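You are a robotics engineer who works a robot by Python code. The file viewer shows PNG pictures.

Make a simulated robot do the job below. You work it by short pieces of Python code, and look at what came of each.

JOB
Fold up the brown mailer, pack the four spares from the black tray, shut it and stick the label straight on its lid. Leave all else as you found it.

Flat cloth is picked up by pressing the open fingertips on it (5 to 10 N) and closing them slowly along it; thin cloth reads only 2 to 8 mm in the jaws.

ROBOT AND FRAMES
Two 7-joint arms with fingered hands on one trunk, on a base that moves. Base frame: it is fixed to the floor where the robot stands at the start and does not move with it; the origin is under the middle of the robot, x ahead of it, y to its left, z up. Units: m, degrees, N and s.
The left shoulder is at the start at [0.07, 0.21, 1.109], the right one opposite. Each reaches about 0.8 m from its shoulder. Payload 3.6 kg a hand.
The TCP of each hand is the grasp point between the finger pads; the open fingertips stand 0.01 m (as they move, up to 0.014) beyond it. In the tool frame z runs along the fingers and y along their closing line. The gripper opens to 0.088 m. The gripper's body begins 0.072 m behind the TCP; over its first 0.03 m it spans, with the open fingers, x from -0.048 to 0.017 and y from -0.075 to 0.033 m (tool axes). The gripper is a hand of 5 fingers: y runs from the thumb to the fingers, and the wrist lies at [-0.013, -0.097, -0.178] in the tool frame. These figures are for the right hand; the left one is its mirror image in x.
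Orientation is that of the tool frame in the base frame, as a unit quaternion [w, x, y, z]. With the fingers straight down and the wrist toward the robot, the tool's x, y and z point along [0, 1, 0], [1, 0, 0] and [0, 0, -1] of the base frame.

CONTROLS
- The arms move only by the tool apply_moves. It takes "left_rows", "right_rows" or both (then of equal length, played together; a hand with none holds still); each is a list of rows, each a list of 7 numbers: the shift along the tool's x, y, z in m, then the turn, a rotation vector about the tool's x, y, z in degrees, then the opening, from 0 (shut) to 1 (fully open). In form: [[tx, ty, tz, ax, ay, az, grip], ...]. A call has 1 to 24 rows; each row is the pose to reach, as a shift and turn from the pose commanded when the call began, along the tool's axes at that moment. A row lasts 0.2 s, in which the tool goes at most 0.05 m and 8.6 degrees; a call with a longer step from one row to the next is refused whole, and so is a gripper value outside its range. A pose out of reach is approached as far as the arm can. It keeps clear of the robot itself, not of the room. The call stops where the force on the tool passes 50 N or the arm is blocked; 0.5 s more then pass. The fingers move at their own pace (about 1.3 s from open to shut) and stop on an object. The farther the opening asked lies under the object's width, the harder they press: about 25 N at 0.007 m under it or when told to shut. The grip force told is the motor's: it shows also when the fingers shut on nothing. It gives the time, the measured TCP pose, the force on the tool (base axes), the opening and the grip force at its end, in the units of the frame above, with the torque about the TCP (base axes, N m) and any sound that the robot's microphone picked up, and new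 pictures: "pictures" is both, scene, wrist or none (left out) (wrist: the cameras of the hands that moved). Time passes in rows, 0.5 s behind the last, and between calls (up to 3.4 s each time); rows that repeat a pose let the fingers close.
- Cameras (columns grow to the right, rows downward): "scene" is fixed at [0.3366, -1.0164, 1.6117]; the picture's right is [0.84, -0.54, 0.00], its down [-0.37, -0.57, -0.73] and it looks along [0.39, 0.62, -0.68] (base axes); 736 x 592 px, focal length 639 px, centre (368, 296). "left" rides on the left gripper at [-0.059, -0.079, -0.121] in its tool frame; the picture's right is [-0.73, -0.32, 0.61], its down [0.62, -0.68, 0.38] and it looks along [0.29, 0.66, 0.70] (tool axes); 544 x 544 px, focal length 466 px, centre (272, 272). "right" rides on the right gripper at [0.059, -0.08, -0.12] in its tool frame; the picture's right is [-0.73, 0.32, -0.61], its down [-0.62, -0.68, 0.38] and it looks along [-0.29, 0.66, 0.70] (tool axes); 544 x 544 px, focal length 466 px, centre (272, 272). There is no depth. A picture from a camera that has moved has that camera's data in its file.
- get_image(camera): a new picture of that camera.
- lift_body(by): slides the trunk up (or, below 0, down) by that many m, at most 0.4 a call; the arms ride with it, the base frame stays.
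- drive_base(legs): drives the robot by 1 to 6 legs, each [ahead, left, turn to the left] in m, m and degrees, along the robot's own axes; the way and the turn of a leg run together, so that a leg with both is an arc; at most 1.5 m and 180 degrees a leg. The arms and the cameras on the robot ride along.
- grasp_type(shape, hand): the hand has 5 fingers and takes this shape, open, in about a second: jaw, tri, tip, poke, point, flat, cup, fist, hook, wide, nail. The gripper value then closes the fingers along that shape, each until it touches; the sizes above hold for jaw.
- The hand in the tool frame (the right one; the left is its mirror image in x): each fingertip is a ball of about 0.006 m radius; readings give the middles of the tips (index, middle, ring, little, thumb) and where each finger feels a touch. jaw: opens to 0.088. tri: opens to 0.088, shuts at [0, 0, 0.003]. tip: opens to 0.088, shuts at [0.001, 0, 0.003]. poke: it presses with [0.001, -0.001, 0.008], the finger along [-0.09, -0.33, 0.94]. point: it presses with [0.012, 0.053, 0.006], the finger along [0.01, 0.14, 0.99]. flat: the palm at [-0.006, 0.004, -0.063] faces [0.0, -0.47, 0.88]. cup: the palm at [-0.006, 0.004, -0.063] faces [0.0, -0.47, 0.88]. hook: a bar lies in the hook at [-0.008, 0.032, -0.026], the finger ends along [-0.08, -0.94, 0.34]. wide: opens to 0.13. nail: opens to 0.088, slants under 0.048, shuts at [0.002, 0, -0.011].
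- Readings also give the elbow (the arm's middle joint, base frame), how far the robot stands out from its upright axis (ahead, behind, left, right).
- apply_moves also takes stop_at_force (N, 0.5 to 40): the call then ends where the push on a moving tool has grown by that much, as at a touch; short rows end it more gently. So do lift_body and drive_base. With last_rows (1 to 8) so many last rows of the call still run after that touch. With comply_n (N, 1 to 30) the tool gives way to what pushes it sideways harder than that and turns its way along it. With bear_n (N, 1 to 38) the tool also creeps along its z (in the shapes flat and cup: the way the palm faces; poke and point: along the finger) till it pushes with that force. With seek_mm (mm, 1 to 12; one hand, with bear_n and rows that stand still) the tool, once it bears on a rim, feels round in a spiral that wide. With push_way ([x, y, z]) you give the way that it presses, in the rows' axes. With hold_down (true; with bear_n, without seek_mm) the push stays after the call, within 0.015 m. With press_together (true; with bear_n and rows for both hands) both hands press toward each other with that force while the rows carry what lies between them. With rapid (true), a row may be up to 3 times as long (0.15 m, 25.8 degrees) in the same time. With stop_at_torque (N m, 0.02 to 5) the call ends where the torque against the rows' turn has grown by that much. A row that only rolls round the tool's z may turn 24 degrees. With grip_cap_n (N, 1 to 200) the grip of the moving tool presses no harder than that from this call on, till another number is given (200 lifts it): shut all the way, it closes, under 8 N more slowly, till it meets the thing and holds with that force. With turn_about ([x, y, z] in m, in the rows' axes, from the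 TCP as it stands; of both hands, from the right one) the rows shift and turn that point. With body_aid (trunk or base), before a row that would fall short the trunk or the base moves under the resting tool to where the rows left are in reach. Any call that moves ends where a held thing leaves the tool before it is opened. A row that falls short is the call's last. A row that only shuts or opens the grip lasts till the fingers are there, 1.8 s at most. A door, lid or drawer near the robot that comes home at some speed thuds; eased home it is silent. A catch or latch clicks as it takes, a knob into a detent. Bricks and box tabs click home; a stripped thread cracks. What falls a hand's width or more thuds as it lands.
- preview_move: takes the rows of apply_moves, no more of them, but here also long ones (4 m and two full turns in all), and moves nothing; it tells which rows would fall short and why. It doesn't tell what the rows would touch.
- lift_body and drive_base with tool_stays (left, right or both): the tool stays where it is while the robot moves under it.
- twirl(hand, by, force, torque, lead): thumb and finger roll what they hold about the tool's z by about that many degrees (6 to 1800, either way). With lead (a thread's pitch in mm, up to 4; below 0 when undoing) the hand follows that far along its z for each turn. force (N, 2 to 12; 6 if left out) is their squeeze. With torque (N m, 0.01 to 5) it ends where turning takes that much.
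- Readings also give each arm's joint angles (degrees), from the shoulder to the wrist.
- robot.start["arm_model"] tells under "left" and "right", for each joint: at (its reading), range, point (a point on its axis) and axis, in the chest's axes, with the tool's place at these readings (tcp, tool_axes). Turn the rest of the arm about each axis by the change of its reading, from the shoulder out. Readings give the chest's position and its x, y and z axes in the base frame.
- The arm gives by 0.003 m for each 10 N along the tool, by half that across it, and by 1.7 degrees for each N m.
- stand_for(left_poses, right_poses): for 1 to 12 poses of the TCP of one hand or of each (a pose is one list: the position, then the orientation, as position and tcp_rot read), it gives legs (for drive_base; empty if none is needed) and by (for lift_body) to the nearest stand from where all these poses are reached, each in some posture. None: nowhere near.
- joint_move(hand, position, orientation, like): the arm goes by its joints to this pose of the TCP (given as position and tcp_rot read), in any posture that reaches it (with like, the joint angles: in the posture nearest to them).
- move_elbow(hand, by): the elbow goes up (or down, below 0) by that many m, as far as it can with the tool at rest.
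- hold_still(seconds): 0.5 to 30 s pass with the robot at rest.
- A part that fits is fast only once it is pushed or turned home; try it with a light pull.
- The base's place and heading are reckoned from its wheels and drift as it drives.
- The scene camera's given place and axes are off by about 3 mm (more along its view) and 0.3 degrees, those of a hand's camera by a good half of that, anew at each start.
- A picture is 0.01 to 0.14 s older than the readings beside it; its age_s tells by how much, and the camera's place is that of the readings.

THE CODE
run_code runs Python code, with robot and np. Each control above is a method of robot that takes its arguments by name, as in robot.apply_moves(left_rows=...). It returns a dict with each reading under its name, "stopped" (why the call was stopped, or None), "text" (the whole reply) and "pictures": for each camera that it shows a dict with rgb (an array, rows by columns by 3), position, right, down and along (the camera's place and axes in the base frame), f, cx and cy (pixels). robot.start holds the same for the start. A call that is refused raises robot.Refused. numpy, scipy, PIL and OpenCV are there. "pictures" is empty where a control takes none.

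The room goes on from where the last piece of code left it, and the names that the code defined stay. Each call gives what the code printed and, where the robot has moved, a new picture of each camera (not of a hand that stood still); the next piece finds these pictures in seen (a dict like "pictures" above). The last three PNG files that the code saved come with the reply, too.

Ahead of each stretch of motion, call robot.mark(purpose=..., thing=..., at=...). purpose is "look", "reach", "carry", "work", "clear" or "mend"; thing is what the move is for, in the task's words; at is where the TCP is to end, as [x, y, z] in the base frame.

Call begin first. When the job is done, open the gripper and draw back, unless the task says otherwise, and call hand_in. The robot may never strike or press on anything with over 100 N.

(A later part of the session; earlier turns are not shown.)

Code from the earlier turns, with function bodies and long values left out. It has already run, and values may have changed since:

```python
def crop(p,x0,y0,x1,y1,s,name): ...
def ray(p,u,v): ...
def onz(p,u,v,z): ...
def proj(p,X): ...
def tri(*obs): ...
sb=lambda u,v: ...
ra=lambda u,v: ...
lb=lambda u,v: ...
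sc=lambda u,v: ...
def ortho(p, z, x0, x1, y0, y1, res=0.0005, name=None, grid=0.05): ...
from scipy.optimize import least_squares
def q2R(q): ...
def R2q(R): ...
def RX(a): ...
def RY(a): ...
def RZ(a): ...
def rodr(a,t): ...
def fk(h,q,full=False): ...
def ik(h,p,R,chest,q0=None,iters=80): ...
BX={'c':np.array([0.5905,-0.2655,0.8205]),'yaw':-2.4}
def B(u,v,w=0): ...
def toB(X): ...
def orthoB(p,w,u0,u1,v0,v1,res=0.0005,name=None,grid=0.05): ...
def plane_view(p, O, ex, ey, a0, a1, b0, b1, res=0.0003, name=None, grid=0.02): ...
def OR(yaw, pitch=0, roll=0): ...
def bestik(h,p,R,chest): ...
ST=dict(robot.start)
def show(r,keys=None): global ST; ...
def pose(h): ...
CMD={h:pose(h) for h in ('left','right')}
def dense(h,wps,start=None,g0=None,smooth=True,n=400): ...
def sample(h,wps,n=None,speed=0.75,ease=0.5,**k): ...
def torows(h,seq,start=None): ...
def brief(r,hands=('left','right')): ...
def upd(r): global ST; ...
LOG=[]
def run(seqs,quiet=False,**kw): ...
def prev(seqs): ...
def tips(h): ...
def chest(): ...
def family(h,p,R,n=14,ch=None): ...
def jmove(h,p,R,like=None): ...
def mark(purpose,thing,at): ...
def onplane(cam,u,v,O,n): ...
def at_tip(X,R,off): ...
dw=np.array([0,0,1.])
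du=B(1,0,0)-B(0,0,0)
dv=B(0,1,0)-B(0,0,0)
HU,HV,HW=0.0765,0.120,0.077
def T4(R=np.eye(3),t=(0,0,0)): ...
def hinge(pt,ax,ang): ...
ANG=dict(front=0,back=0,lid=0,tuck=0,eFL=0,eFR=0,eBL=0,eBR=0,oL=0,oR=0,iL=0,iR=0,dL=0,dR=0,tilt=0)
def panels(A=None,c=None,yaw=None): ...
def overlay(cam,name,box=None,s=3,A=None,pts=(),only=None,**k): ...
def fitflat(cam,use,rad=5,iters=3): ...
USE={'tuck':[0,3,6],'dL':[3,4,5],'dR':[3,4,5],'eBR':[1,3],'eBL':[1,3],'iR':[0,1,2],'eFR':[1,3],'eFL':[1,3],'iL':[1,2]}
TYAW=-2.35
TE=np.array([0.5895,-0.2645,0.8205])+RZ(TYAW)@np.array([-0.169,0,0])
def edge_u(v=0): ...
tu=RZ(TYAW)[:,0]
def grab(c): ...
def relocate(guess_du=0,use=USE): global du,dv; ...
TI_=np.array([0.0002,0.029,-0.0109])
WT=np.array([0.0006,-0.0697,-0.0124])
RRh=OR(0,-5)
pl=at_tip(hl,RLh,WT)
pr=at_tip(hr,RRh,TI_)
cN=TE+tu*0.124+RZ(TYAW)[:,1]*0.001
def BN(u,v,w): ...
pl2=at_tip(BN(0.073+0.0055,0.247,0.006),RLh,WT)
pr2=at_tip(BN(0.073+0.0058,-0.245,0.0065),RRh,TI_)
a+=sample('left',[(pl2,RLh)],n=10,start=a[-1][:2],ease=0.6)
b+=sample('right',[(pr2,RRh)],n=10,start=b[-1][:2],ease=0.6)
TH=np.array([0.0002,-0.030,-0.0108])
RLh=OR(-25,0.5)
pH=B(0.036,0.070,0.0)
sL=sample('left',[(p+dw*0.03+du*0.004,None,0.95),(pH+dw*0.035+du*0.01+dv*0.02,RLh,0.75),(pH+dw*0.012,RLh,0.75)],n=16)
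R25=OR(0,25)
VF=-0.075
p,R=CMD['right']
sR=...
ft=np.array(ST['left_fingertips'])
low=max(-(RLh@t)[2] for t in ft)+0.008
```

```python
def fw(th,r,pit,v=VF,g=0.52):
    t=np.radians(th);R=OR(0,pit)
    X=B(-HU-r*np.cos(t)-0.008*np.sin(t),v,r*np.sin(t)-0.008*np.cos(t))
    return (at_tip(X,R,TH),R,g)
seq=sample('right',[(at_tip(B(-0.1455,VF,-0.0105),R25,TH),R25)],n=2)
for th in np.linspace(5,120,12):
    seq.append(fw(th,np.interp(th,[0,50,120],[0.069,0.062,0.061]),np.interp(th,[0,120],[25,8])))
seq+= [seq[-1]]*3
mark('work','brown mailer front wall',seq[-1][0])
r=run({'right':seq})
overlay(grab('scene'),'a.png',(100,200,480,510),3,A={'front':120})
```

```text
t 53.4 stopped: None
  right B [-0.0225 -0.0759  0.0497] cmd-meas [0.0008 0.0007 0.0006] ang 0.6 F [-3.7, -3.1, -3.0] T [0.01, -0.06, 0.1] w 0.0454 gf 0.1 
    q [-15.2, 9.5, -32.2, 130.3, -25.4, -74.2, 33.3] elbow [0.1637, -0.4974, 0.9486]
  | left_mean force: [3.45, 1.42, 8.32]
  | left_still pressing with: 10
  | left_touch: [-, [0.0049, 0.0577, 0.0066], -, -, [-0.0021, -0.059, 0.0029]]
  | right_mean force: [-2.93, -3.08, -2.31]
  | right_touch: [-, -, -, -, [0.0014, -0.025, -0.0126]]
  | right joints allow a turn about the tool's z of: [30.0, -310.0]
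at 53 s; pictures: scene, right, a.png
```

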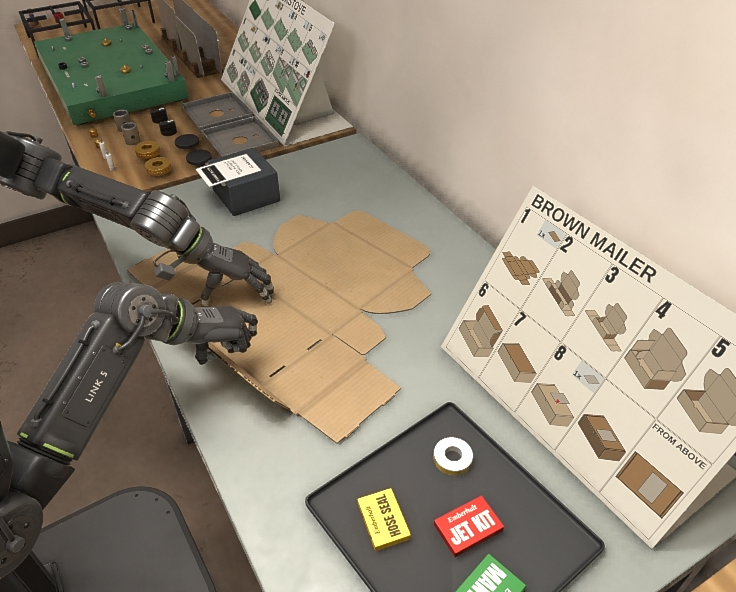

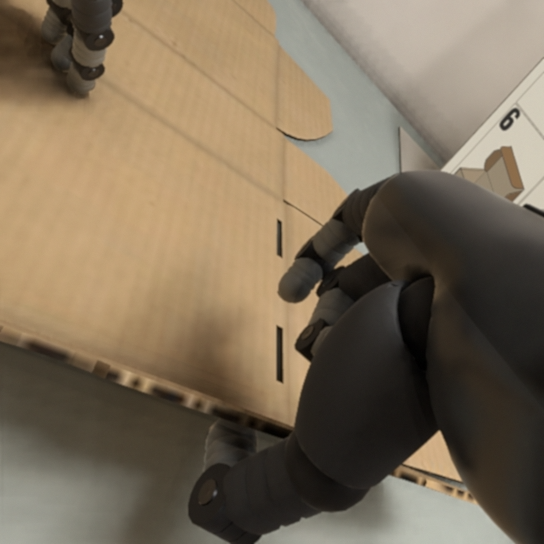

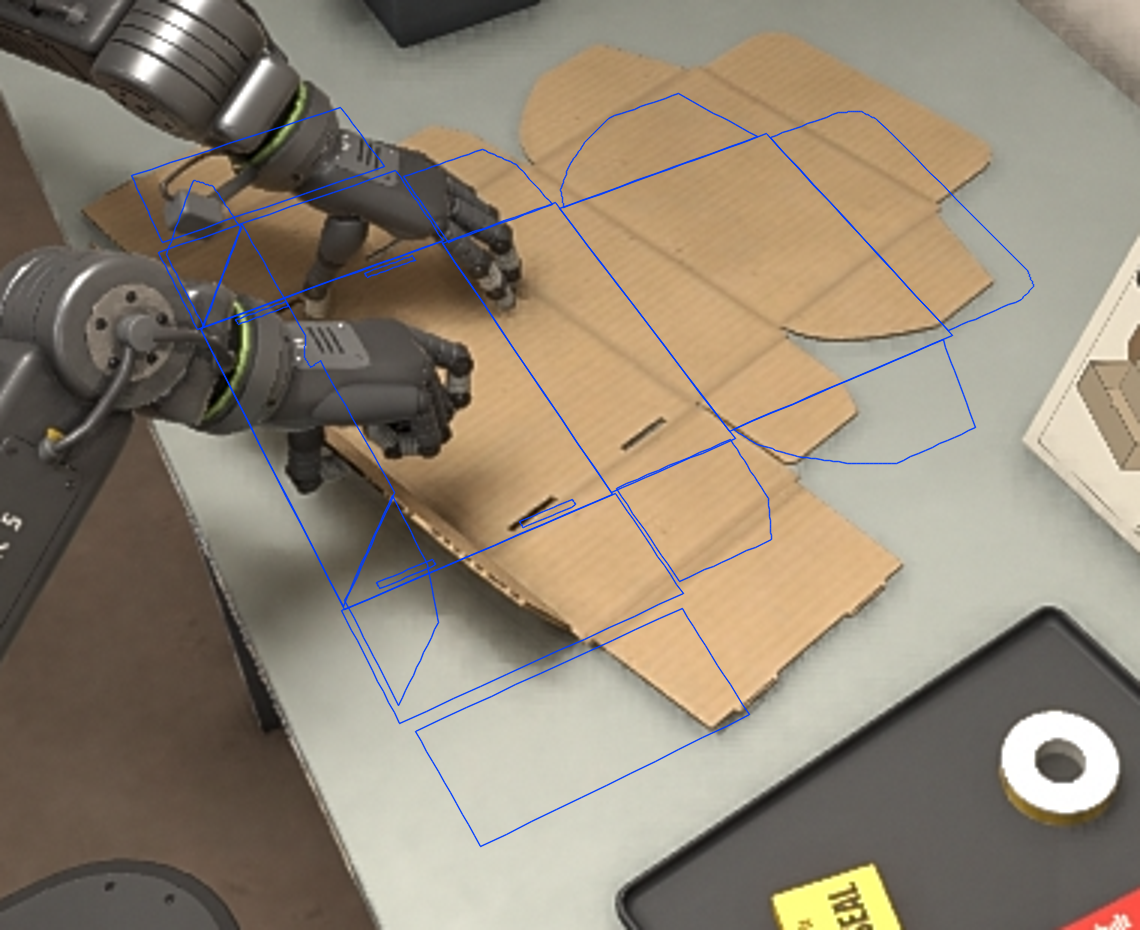

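```python
def fitpts(obs,free=('x','y','yaw'),A=None):
    # obs: (cam,panel,vertex,u,v)
    A={**ANG,**(A or {})}
    def unpack(x):
        c=BX['c'].copy();yaw=BX['yaw'];a=dict(A)
        for k,val in zip(free,x):
            if k=='x':c[0]=val
            elif k=='y':c[1]=val
            elif k=='z':c[2]=val
            elif k=='yaw':yaw=val
            else:a[k]=val
        return a,c,yaw
    x0=[{'x':BX['c'][0],'y':BX['c'][1],'z':BX['c'][2],'yaw':BX['yaw']}.get(k,A.get(k)) for k in free]
    def f(x):
        Pn=panels(*unpack(x));return np.concatenate([proj(cam,Pn[n][i])-[u,v] for cam,n,i,u,v in obs])
    res=least_squares(f,x0,x_scale=[.001 if k in('x','y','z') else 1 for k in free])
    print(dict(zip(free,np.round(res.x,4))),'res',np.round(res.fun,1));return unpack(res.x)
def setbox(c,yaw):
    global du,dv
    BX['c']=np.array(c,float);BX['yaw']=float(yaw);du=RZ(yaw)[:,0];dv=RZ(yaw)[:,1]
sc1=grab('scene');a=lambda u,v:(100+u/3,200+v/3)
A,c,yaw=fitpts([(sc1,'iR',1,*a(712,727)),(sc1,'iR',2,*a(902,567)),(sc1,'dR',5,*a(993,283)),(sc1,'dL',5,*a(600,45)),(sc1,'iL',1,*a(81,213)),(sc1,'eBR',2,*a(857,411))])
setbox(c,yaw)
sc1=relocate([0],{k:v for k,v in USE.items() if k not in('eFR','eFL')})
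overlay(sc1,'a.png',(100,200,480,510),3,A={'front':62});overlay(grab('right'),'b.png',None,2,A={'front':62});overlay(grab('left'),'c.png',None,2,A={'front':62})
print([toB(t) for t in tips('left')]);print([toB(t) for t in tips('right')]);print(LOG[-1]['text'])
```

```text
{'x': np.float64(0.5858), 'y': np.float64(-0.2523), 'yaw': np.float64(14.2192)} res [-0.6  1.4  0.2 -1.3  0.8 -0.7 -0.9 -0.4  0.7  0.  -0.1  0.5]
(array([ 0.5863, -0.254 , 14.2745]), np.int64(124), np.float64(0.26065841034406756))
edge u -0.17132177437689328 left [0.0156 0.0596 0.0094]
[array([0.0532, 0.0192, 0.0115]), array([0.0621, 0.03  , 0.0088]), array([0.0721, 0.0399, 0.0126]), array([0.0789, 0.0521, 0.03  ]), array([-0.0267,  0.097 ,  0.0093])]
[array([-0.0561, -0.0708,  0.0645]), array([-0.093 , -0.0683,  0.0878]), array([-0.1006, -0.08  ,  0.0944]), array([-0.1049, -0.0881,  0.1002]), array([-0.112 , -0.0558,  0.0558])]
t: 53.4
left_position: [0.5855, -0.1924, 0.8299]
left_tcp_rot: [0.002, 0.855, 0.519, 0.004]
left_ft_force: [3.5, 1.3, 9.2]
left_mean force: [3.45, 1.42, 8.32]
left_still pressing with: 10
left_torque: [0.02, 0.02, -0.04]
left_grip_width: 0.0978
left_finger_force: 0.1
left_shape: wide
left_fingertips: [[-0.0051, 0.055, -0.0017], [0.0089, 0.0544, 0.0011], [0.023, 0.0553, -0.0027], [0.0366, 0.0524, -0.02], [-0.0003, -0.0564, -0.0003]]
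left_touch: [-, [0.0049, 0.0577, 0.0066], -, -, [-0.0021, -0.059, 0.0029]]
left_joint angles: [28.0, 35.4, -63.8, 111.3, 16.2, -61.9, 41.4]
left_elbow: [0.3529, 0.1133, 1.0232]
right_position: [0.5209, -0.336, 0.8702]
right_tcp_rot: [0.053, 0.716, 0.695, 0.051]
right_ft_force: [-3.7, -3.1, -3.0]
right_mean force: [-2.93, -3.08, -2.31]
right_torque: [0.01, -0.06, 0.1]
right_grip_width: 0.0454
right_finger_force: 0.1
right_shape: nail
right_fingertips: [[0.0003, 0.0292, -0.0106], [-0.0074, -0.0032, -0.039], [-0.0208, -0.0063, -0.0461], [-0.0298, -0.0073, -0.0521], [-0.0006, -0.0294, -0.0105]]
right_touch: [-, -, -, -, [0.0014, -0.025, -0.0126]]
right_joint angles: [-15.2, 9.5, -32.2, 130.3, -25.4, -74.2, 33.3]
right_elbow: [0.1637, -0.4974, 0.9486]
right joints allow a turn about the tool's z of: [30.0, -310.0]
trunk travel left (down, up): [-0.785, 0.155]
robot x, y, heading: [0.1495, -0.2546, 0.3]
stands out: [0.509, 0.267, 0.438, 0.316]
chest position: [0.1515, -0.2531, 1.2497]
chest axes: [[1.0, -0.0007, -0.0008], [0.0007, 1.0, 0.0002], [0.0008, -0.0002, 1.0]]
at 53 s; pictures: a.png, b.png, c.png
```

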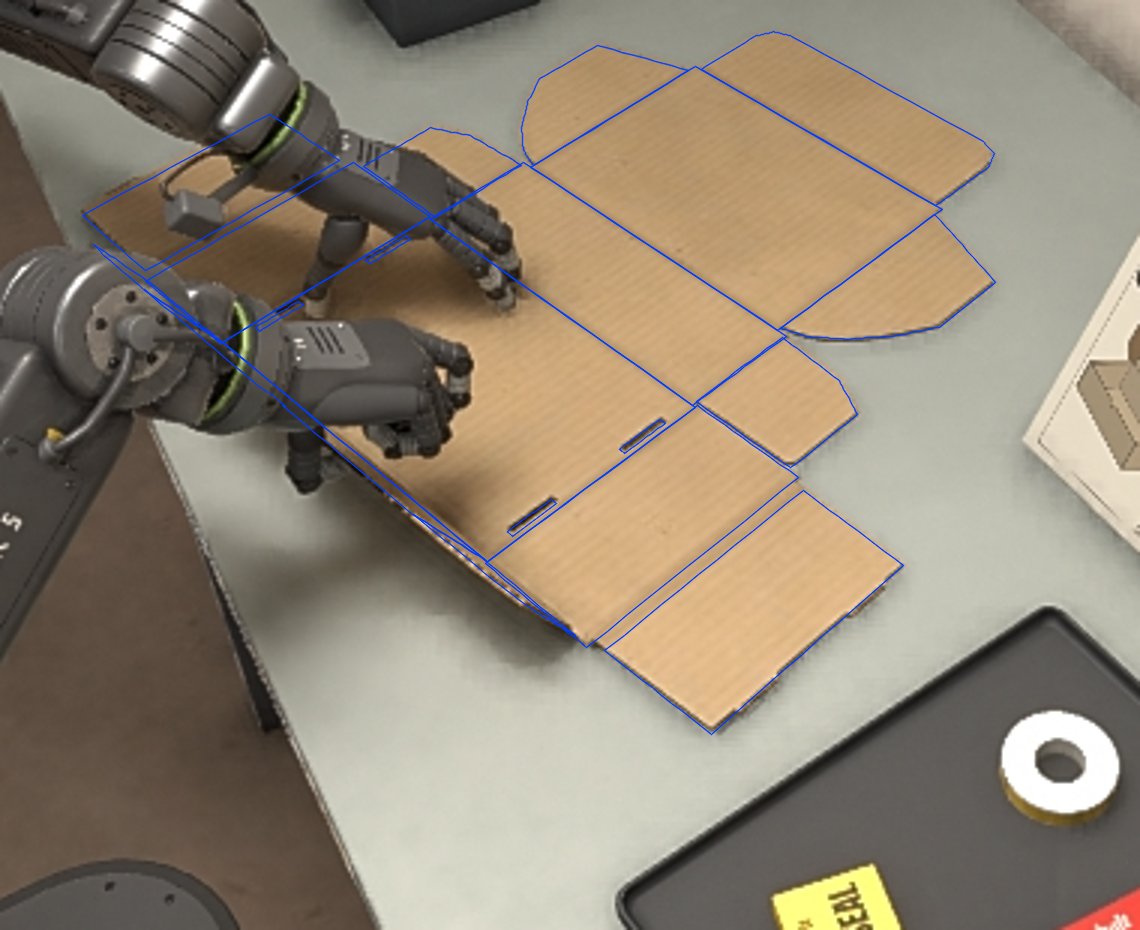

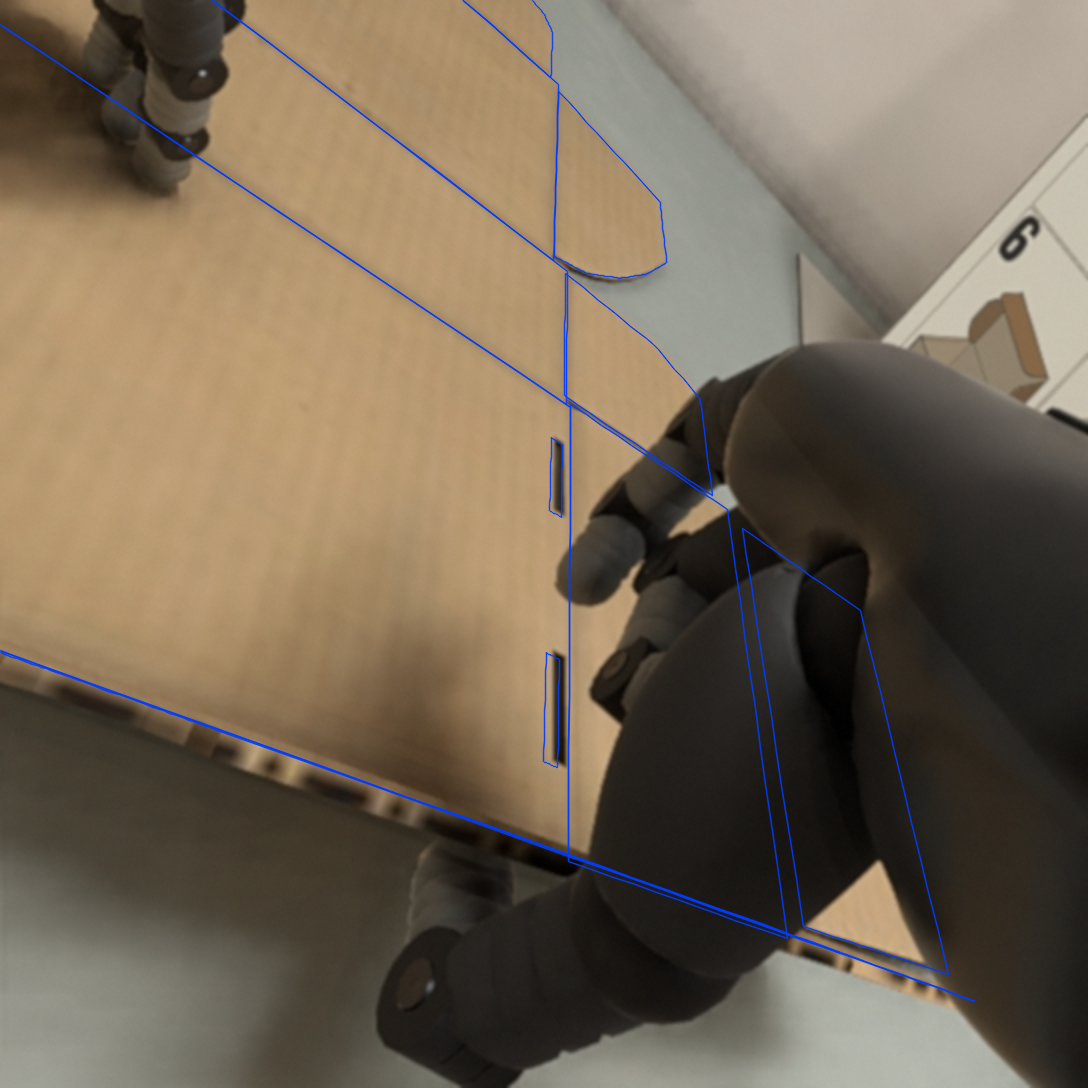

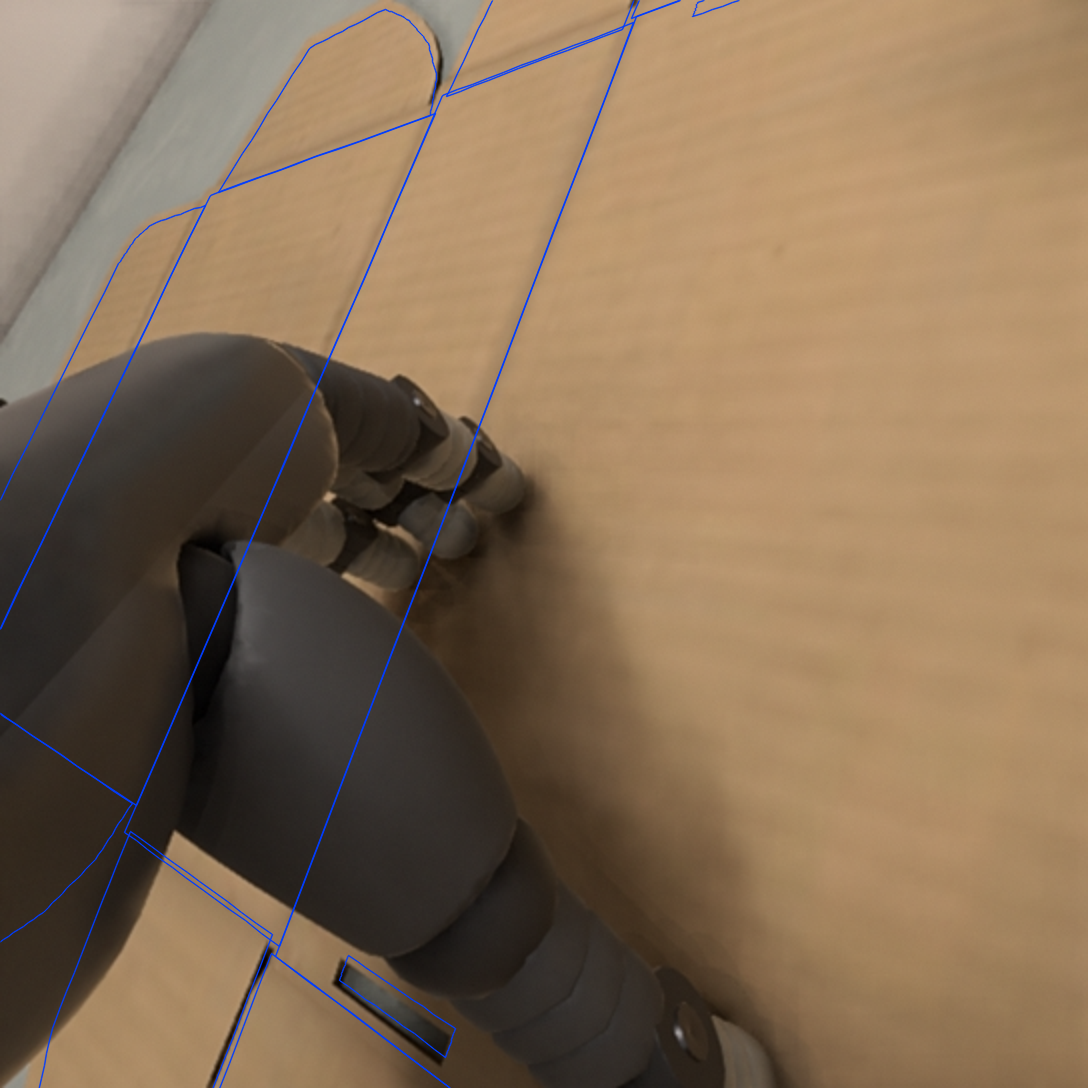

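```python
p,R=CMD['left'];p=pose('left')[0]-dw*0.003;CMD['left']=(p,R)
mark('mend','brown mailer',p)
r=run({'left':[(p-dw*0.003,R,0.75)]*4},bear_n=23,hold_down=True);print(ST['left_fingertips'])
def fw(th,r,pit,v=-0.056,g=0.52,yaw=0):
    t=np.radians(th);R=OR(yaw,pit)
    X=B(-HU-r*np.cos(t)-0.008*np.sin(t),v,r*np.sin(t)-0.008*np.cos(t))
    return (at_tip(X,R,TH),R,g)
seq=[fw(th,np.interp(th,[62,90],[0.066,0.063]),8,yaw=np.interp(th,[62,110],[-16,-5])) for th in np.linspace(69,122,8)]
seq+=[seq[-1]]*3
prev({'right':seq})
mark('work','brown mailer front wall',seq[-1][0])
r=run({'right':seq})
overlay(grab('scene'),'a.png',(100,200,480,510),3,A={'front':120})
```

```text
t 54.5 stopped: None
  left B [0.0152 0.0558 0.0061] cmd-meas [-0.0003 -0.0003 -0.007 ] ang 0.8 F [2.2, 1.7, 23.4] T [-0.06, -0.22, 0.03] w 0.0984 gf 0.1 
    q [27.5, 35.2, -63.8, 110.9, 15.1, -61.1, 41.7] elbow [0.3552, 0.1134, 1.0197]
  | left_mean force: [2.42, 1.86, 20.15]
  | left_still pressing with: 23
  | left_touch: [-, [0.0067, 0.0578, 0.0059], -, -, [-0.0014, -0.06, 0.0031]]
  | right_mean force: [-1.92, -1.51, -3.29]
  | right_touch: [-, -, -, -, [0.0026, -0.0247, -0.013]]
  | left joints allow a turn about the tool's z of: [210.0, -30.0]
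[[-0.0051, 0.055, -0.0017], [0.0102, 0.0551, 0.0004], [0.023, 0.0553, -0.0027], [0.0366, 0.0524, -0.02], [-0.001, -0.055, -0.0004]]
every row is in reach
right fingertips at the last pose, as now bent (base frame): [[0.606, -0.311, 0.885], [0.572, -0.323, 0.909], [0.571, -0.338, 0.916], [0.57, -0.347, 0.921], [0.549, -0.319, 0.878]]
t 57.1 stopped: None
  right B [-0.0215 -0.0574  0.0517] cmd-meas [ 0.003  -0.0009 -0.0006] ang 0.3 F [-2.8, -1.4, 0.6] T [-0.03, -0.01, 0.0] w 0.0455 gf 0.1 
    q [-1.4, 12.0, -32.3, 121.3, -9.8, -72.7, 26.4] elbow [0.2352, -0.5078, 0.9467]
  | left_mean force: [2.04, 2.21, 22.38]
  | left_still pressing with: 23
  | left_touch: [-, [0.0073, 0.0589, 0.0068], -, -, [-0.0015, -0.0584, 0.0033]]
  | right_mean force: [-3.65, -0.67, 0.63]
  | right_touch: [-, -, -, -, [-0.0036, -0.0263, -0.0037]]
  | right joints allow a turn about the tool's z of: [30.0, -260.0]
at 57 s; pictures: scene, right, a.png
```

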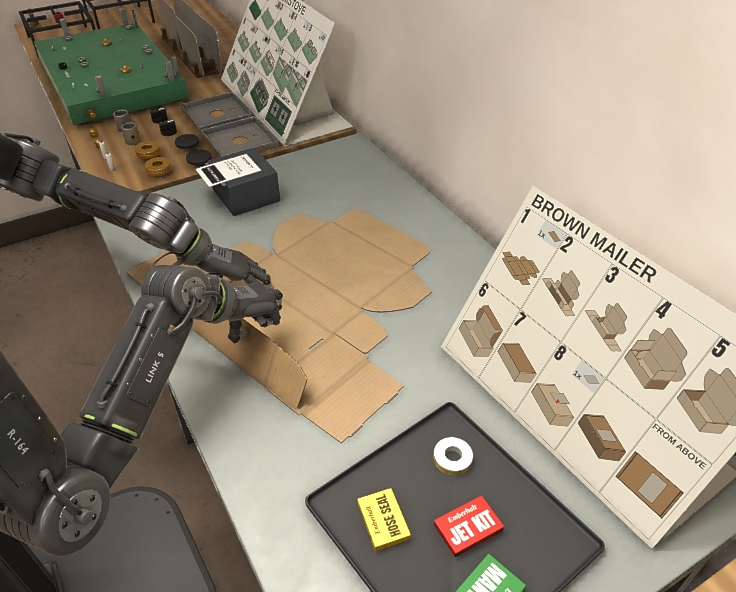

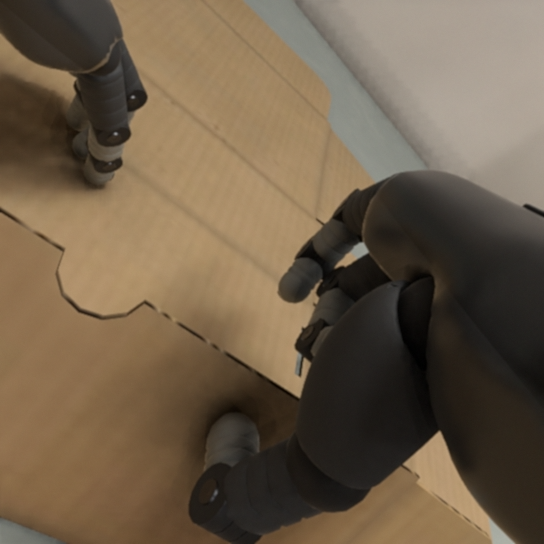

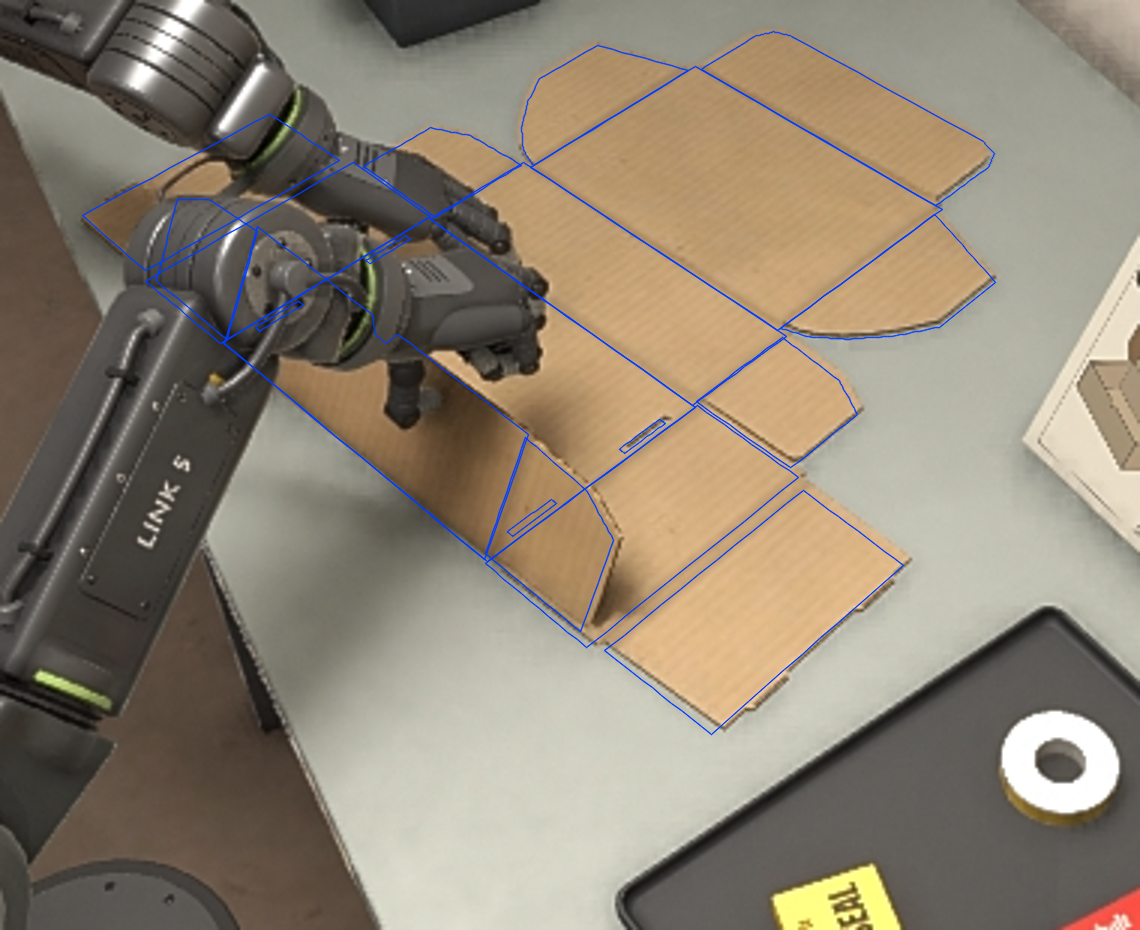

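```python
sc1=relocate([0],{k:v for k,v in USE.items() if k not in('eFR','eFL','iL')})
seq=[fw(th,0.063,8,yaw=-5) for th in np.linspace(114,80,5)]
seq+=[seq[-1]]*2
mark('work','brown mailer front wall',seq[-1][0])
r=run({'right':seq})
overlay(grab('scene'),'a.png',(150,250,420,460),4,A={'front':90});overlay(grab('right'),'b.png',None,2,A={'front':90})
```

```text
(array([ 0.5882, -0.2553, 15.2262]), np.int64(122), np.float64(0.28344192722429873))
edge u -0.17424872194385185 left [0.0147 0.0572 0.0063]
t 60.0 stopped: None
  right B [-0.0666 -0.0581  0.0535] cmd-meas [ 0.0025 -0.0002  0.0006] ang 0.1 F [-1.4, -0.1, -0.3] T [-0.03, 0.02, -0.03] w 0.0462 gf 0.1 
    q [-8.4, 15.6, -32.1, 128.7, -11.1, -72.5, 26.9] elbow [0.1978, -0.5314, 0.9495]
  | left_mean force: [-0.04, 1.3, 22.27]
  | left_still pressing with: 23
  | left_touch: [[-0.0052, 0.0511, 0.0056], [0.0079, 0.0589, 0.0063], -, -, [-0.0017, -0.06, 0.0032]]
  | right_mean force: [-1.01, -0.13, 0.14]
  | right_touch: [-, -, -, -, [0.0011, -0.025, -0.0113]]
  | right joints allow a turn about the tool's z of: [30.0, -290.0]
at 60 s; pictures: scene, right, left, a.png, b.png
```

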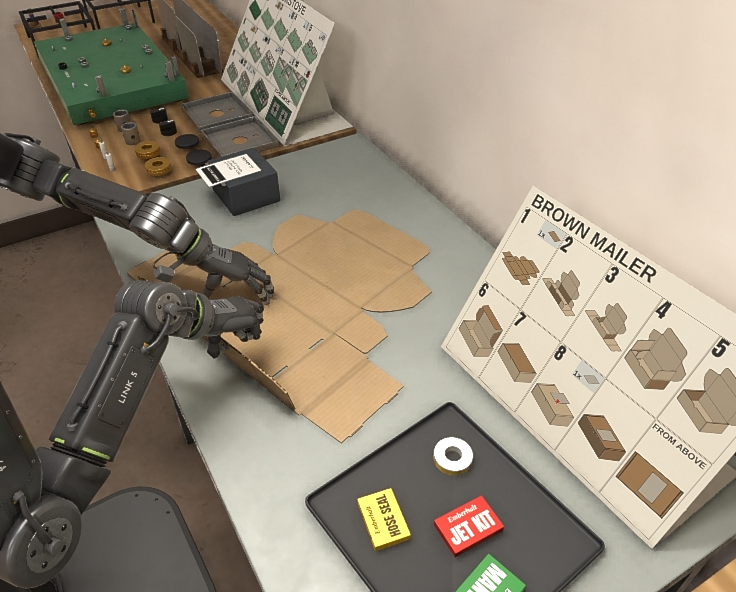

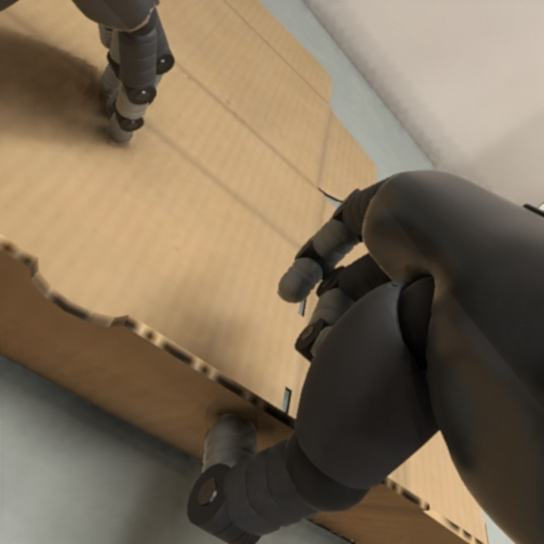

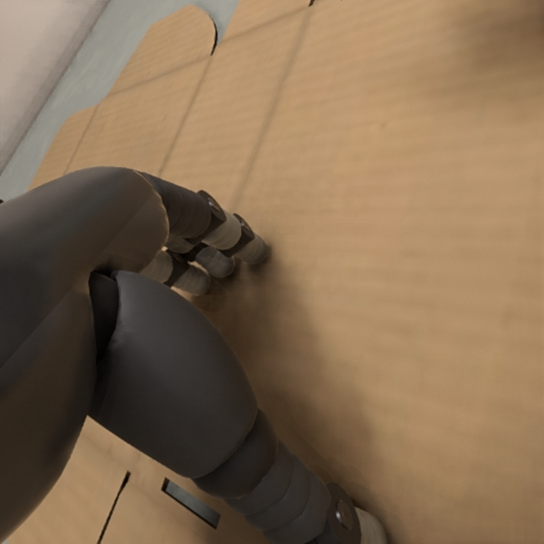

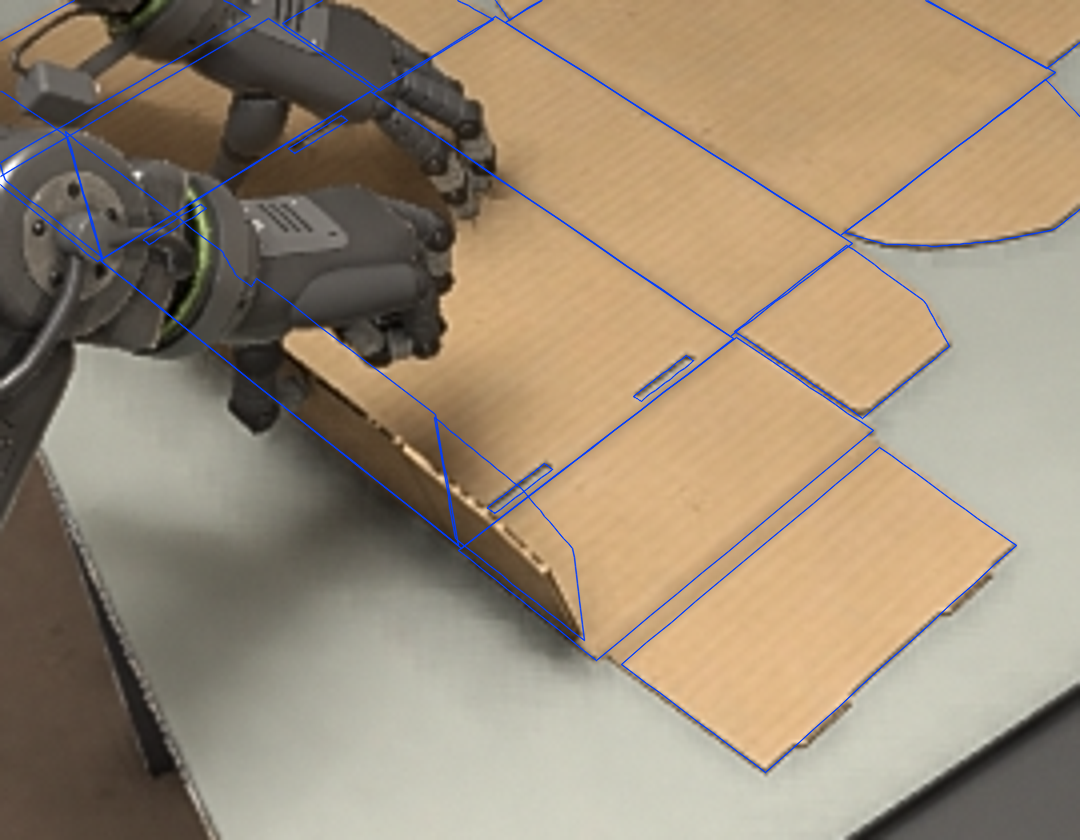

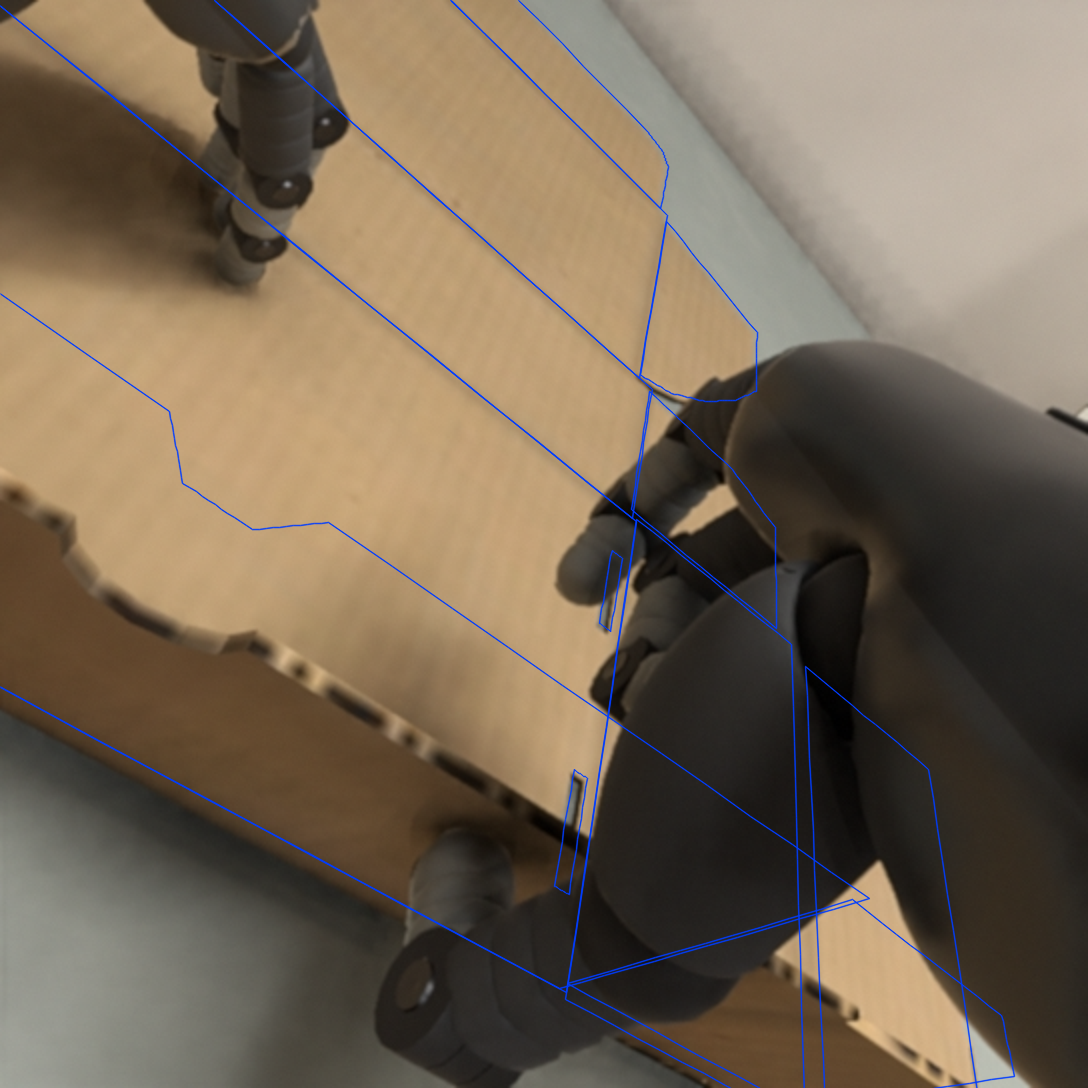

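```python
seq=[fw(th,0.064,10,yaw=-5) for th in np.linspace(72,56,3)]+[fw(56,0.064,10,yaw=-5)]*2
r=run({'right':seq})
sc1=grab('scene');rc=grab('right')
overlay(sc1,'a.png',(150,250,420,460),4,A={'front':62});overlay(rc,'b.png',None,2,A={'front':62})
```

```text
t 61.2 stopped: None
  right B [-0.089  -0.0577  0.0421] cmd-meas [ 0.0016 -0.0008  0.0011] ang 0.4 F [0.4, -0.3, -0.1] T [0.0, -0.02, 0.01] w 0.0445 gf 0.0 
    q [-14.4, 18.3, -32.6, 130.6, -14.8, -66.7, 28.9] elbow [0.1713, -0.5433, 0.9574]
  | left_mean force: [-1.48, 1.32, 22.97]
  | left_still pressing with: 23
  | left_touch: [[-0.0062, 0.0521, 0.0046], [0.0083, 0.0593, 0.0059], -, -, [-0.0017, -0.0598, 0.0035]]
  | right_mean force: [-0.29, -0.46, -0.32]
  | right joints allow a turn about the tool's z of: [40.0, -300.0]
at 61 s; pictures: scene, right, a.png, b.png
```

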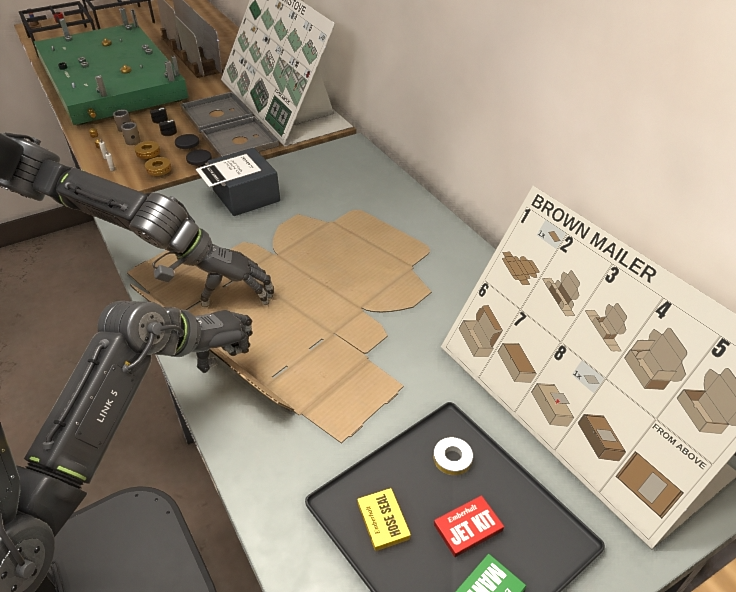

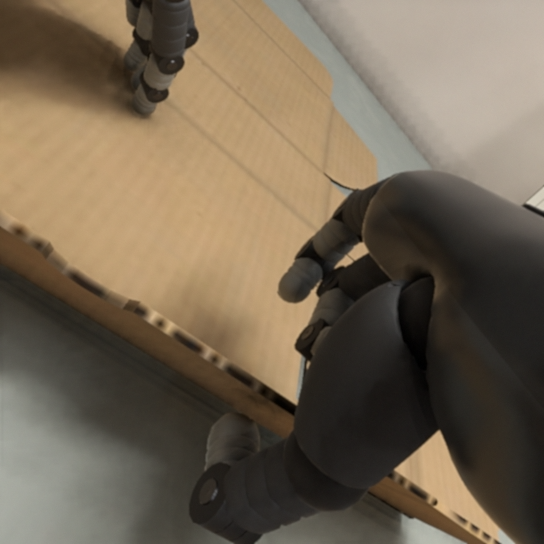

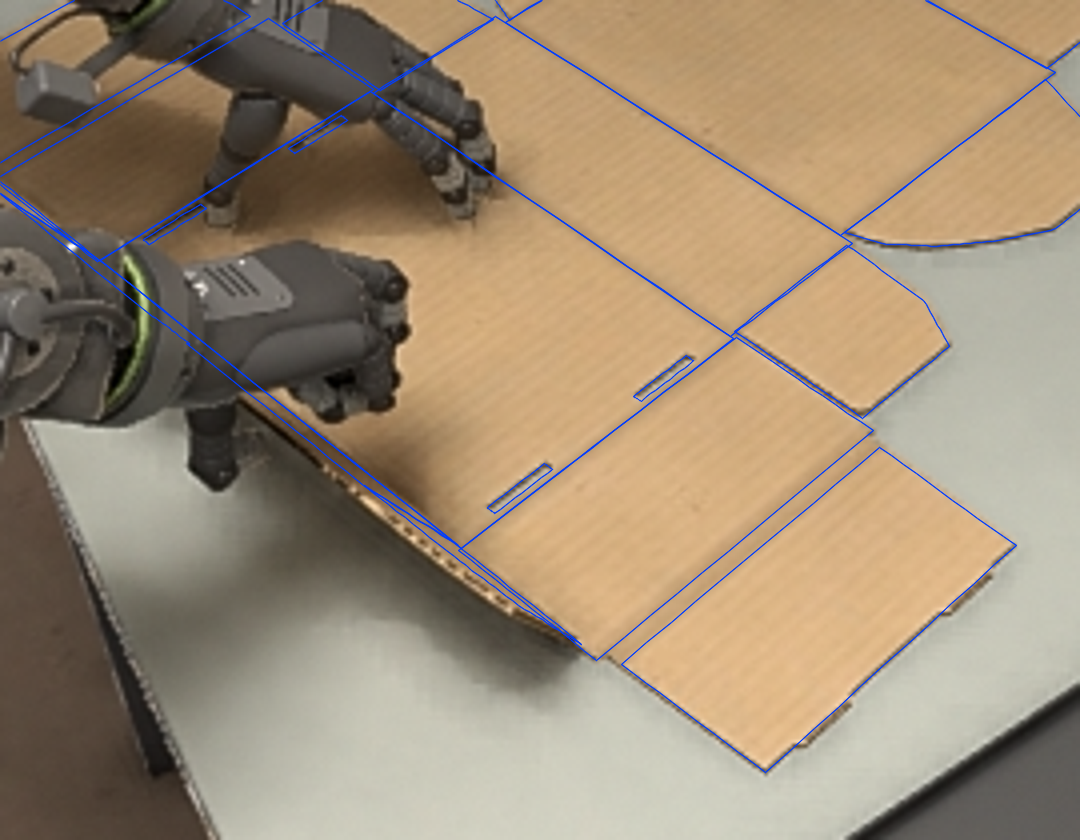

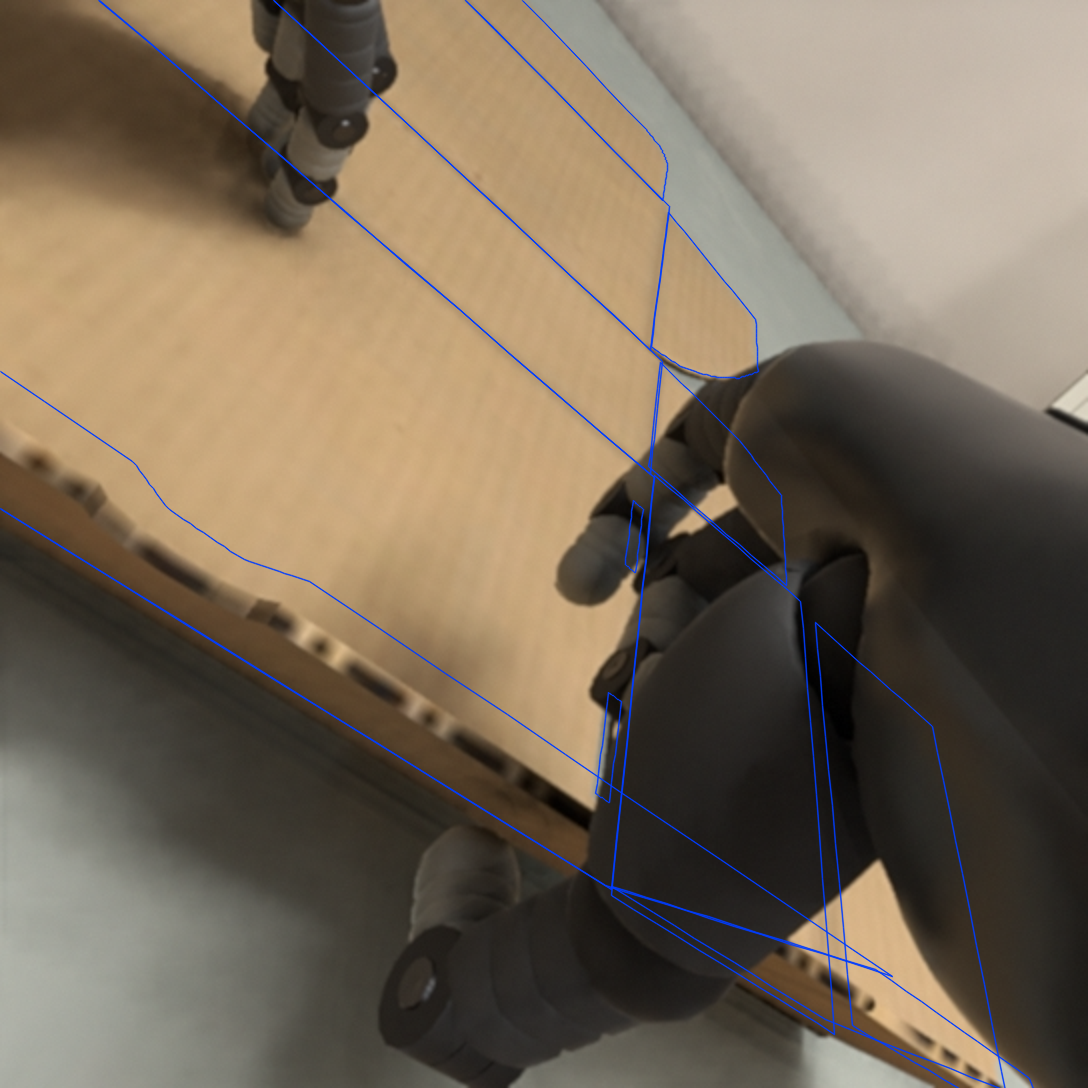

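```python
p,R=pose('left');R=CMD['left'][1]
pH2=p+du*0.036-dv*0.004;pH2[2]=B(0,0,0.0085)[2]
mark('reach','brown mailer',pH2)
r=run({'left':[(p+dw*0.002,R,0.75),(p+dw*0.009+du*0.008,R,0.75),(pH2+dw*0.008-du*0.008,R,0.75),(pH2+dw*0.001,R,0.75),(pH2-dw*0.003,R,0.75),(pH2-dw*0.005,R,0.75),(pH2-dw*0.005,R,0.75)]},quiet=True)
r=run({'left':[(CMD['left'][0],R,0.75)]*3},bear_n=22,hold_down=True)
print([toB(t) for t in tips('left')])
seq=[fw(th,np.interp(th,[60,150],[0.064,0.062]),8,yaw=-5) for th in np.linspace(66,154,11)]
seq+=[seq[-1]]*4
mark('work','brown mailer front wall',seq[-1][0])
r=run({'right':seq})
overlay(grab('scene'),'a.png',(150,250,420,460),4,A={'front':152});overlay(grab('right'),'b.png',None,2,A={'front':152})
```

```text
t 63.7 stopped: None
  left B [0.0288 0.0599 0.0059] cmd-meas [ 0.0002 -0.0004 -0.0068] ang 0.9 F [-0.8, 2.1, 22.7] T [0.0, -0.33, 0.07] w 0.1001 gf 0.0 
    q [28.4, 34.9, -62.6, 108.4, 17.6, -59.4, 39.7] elbow [0.3571, 0.1114, 1.0226]
  | left_mean force: [-1.3, 0.49, 15.29]
  | left_still pressing with: 22
  | left_touch: [-, [0.0094, 0.0578, 0.0061], -, -, [-0.0012, -0.0594, 0.0036]]
  | right_mean force: [0.41, 0.25, -0.2]
  | left joints allow a turn about the tool's z of: [200.0, -50.0]
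[array([0.0657, 0.0202, 0.0082]), array([0.0763, 0.0309, 0.0082]), array([0.085 , 0.0395, 0.0099]), array([0.0918, 0.0518, 0.0271]), array([-0.0123,  0.0986,  0.0062])]
t 67.4 stopped: None
  right B [ 0.0001 -0.0573  0.036 ] cmd-meas [ 0.0069  0.0002 -0.0082] ang 0.7 F [-11.7, -4.5, 17.2] T [-0.12, 0.47, 0.02] w 0.0473 gf 0.0 
    q [4.5, 13.3, -34.7, 113.6, -7.0, -70.0, 28.8] elbow [0.2665, -0.5178, 0.9497]
  | left_mean force: [4.15, 2.18, 20.14]
  | left_still pressing with: 22
  | left_touch: [-, [0.0109, 0.0589, 0.0058], -, -, [-0.0024, -0.059, 0.005]]
  | right_mean force: [-11.91, -3.36, 18.25]
  | right_touch: [-, -, -, -, [-0.0046, -0.0265, -0.0042]]
  | right joints allow a turn about the tool's z of: [40.0, -240.0]
at 67 s; pictures: scene, right, left, a.png, b.png
```

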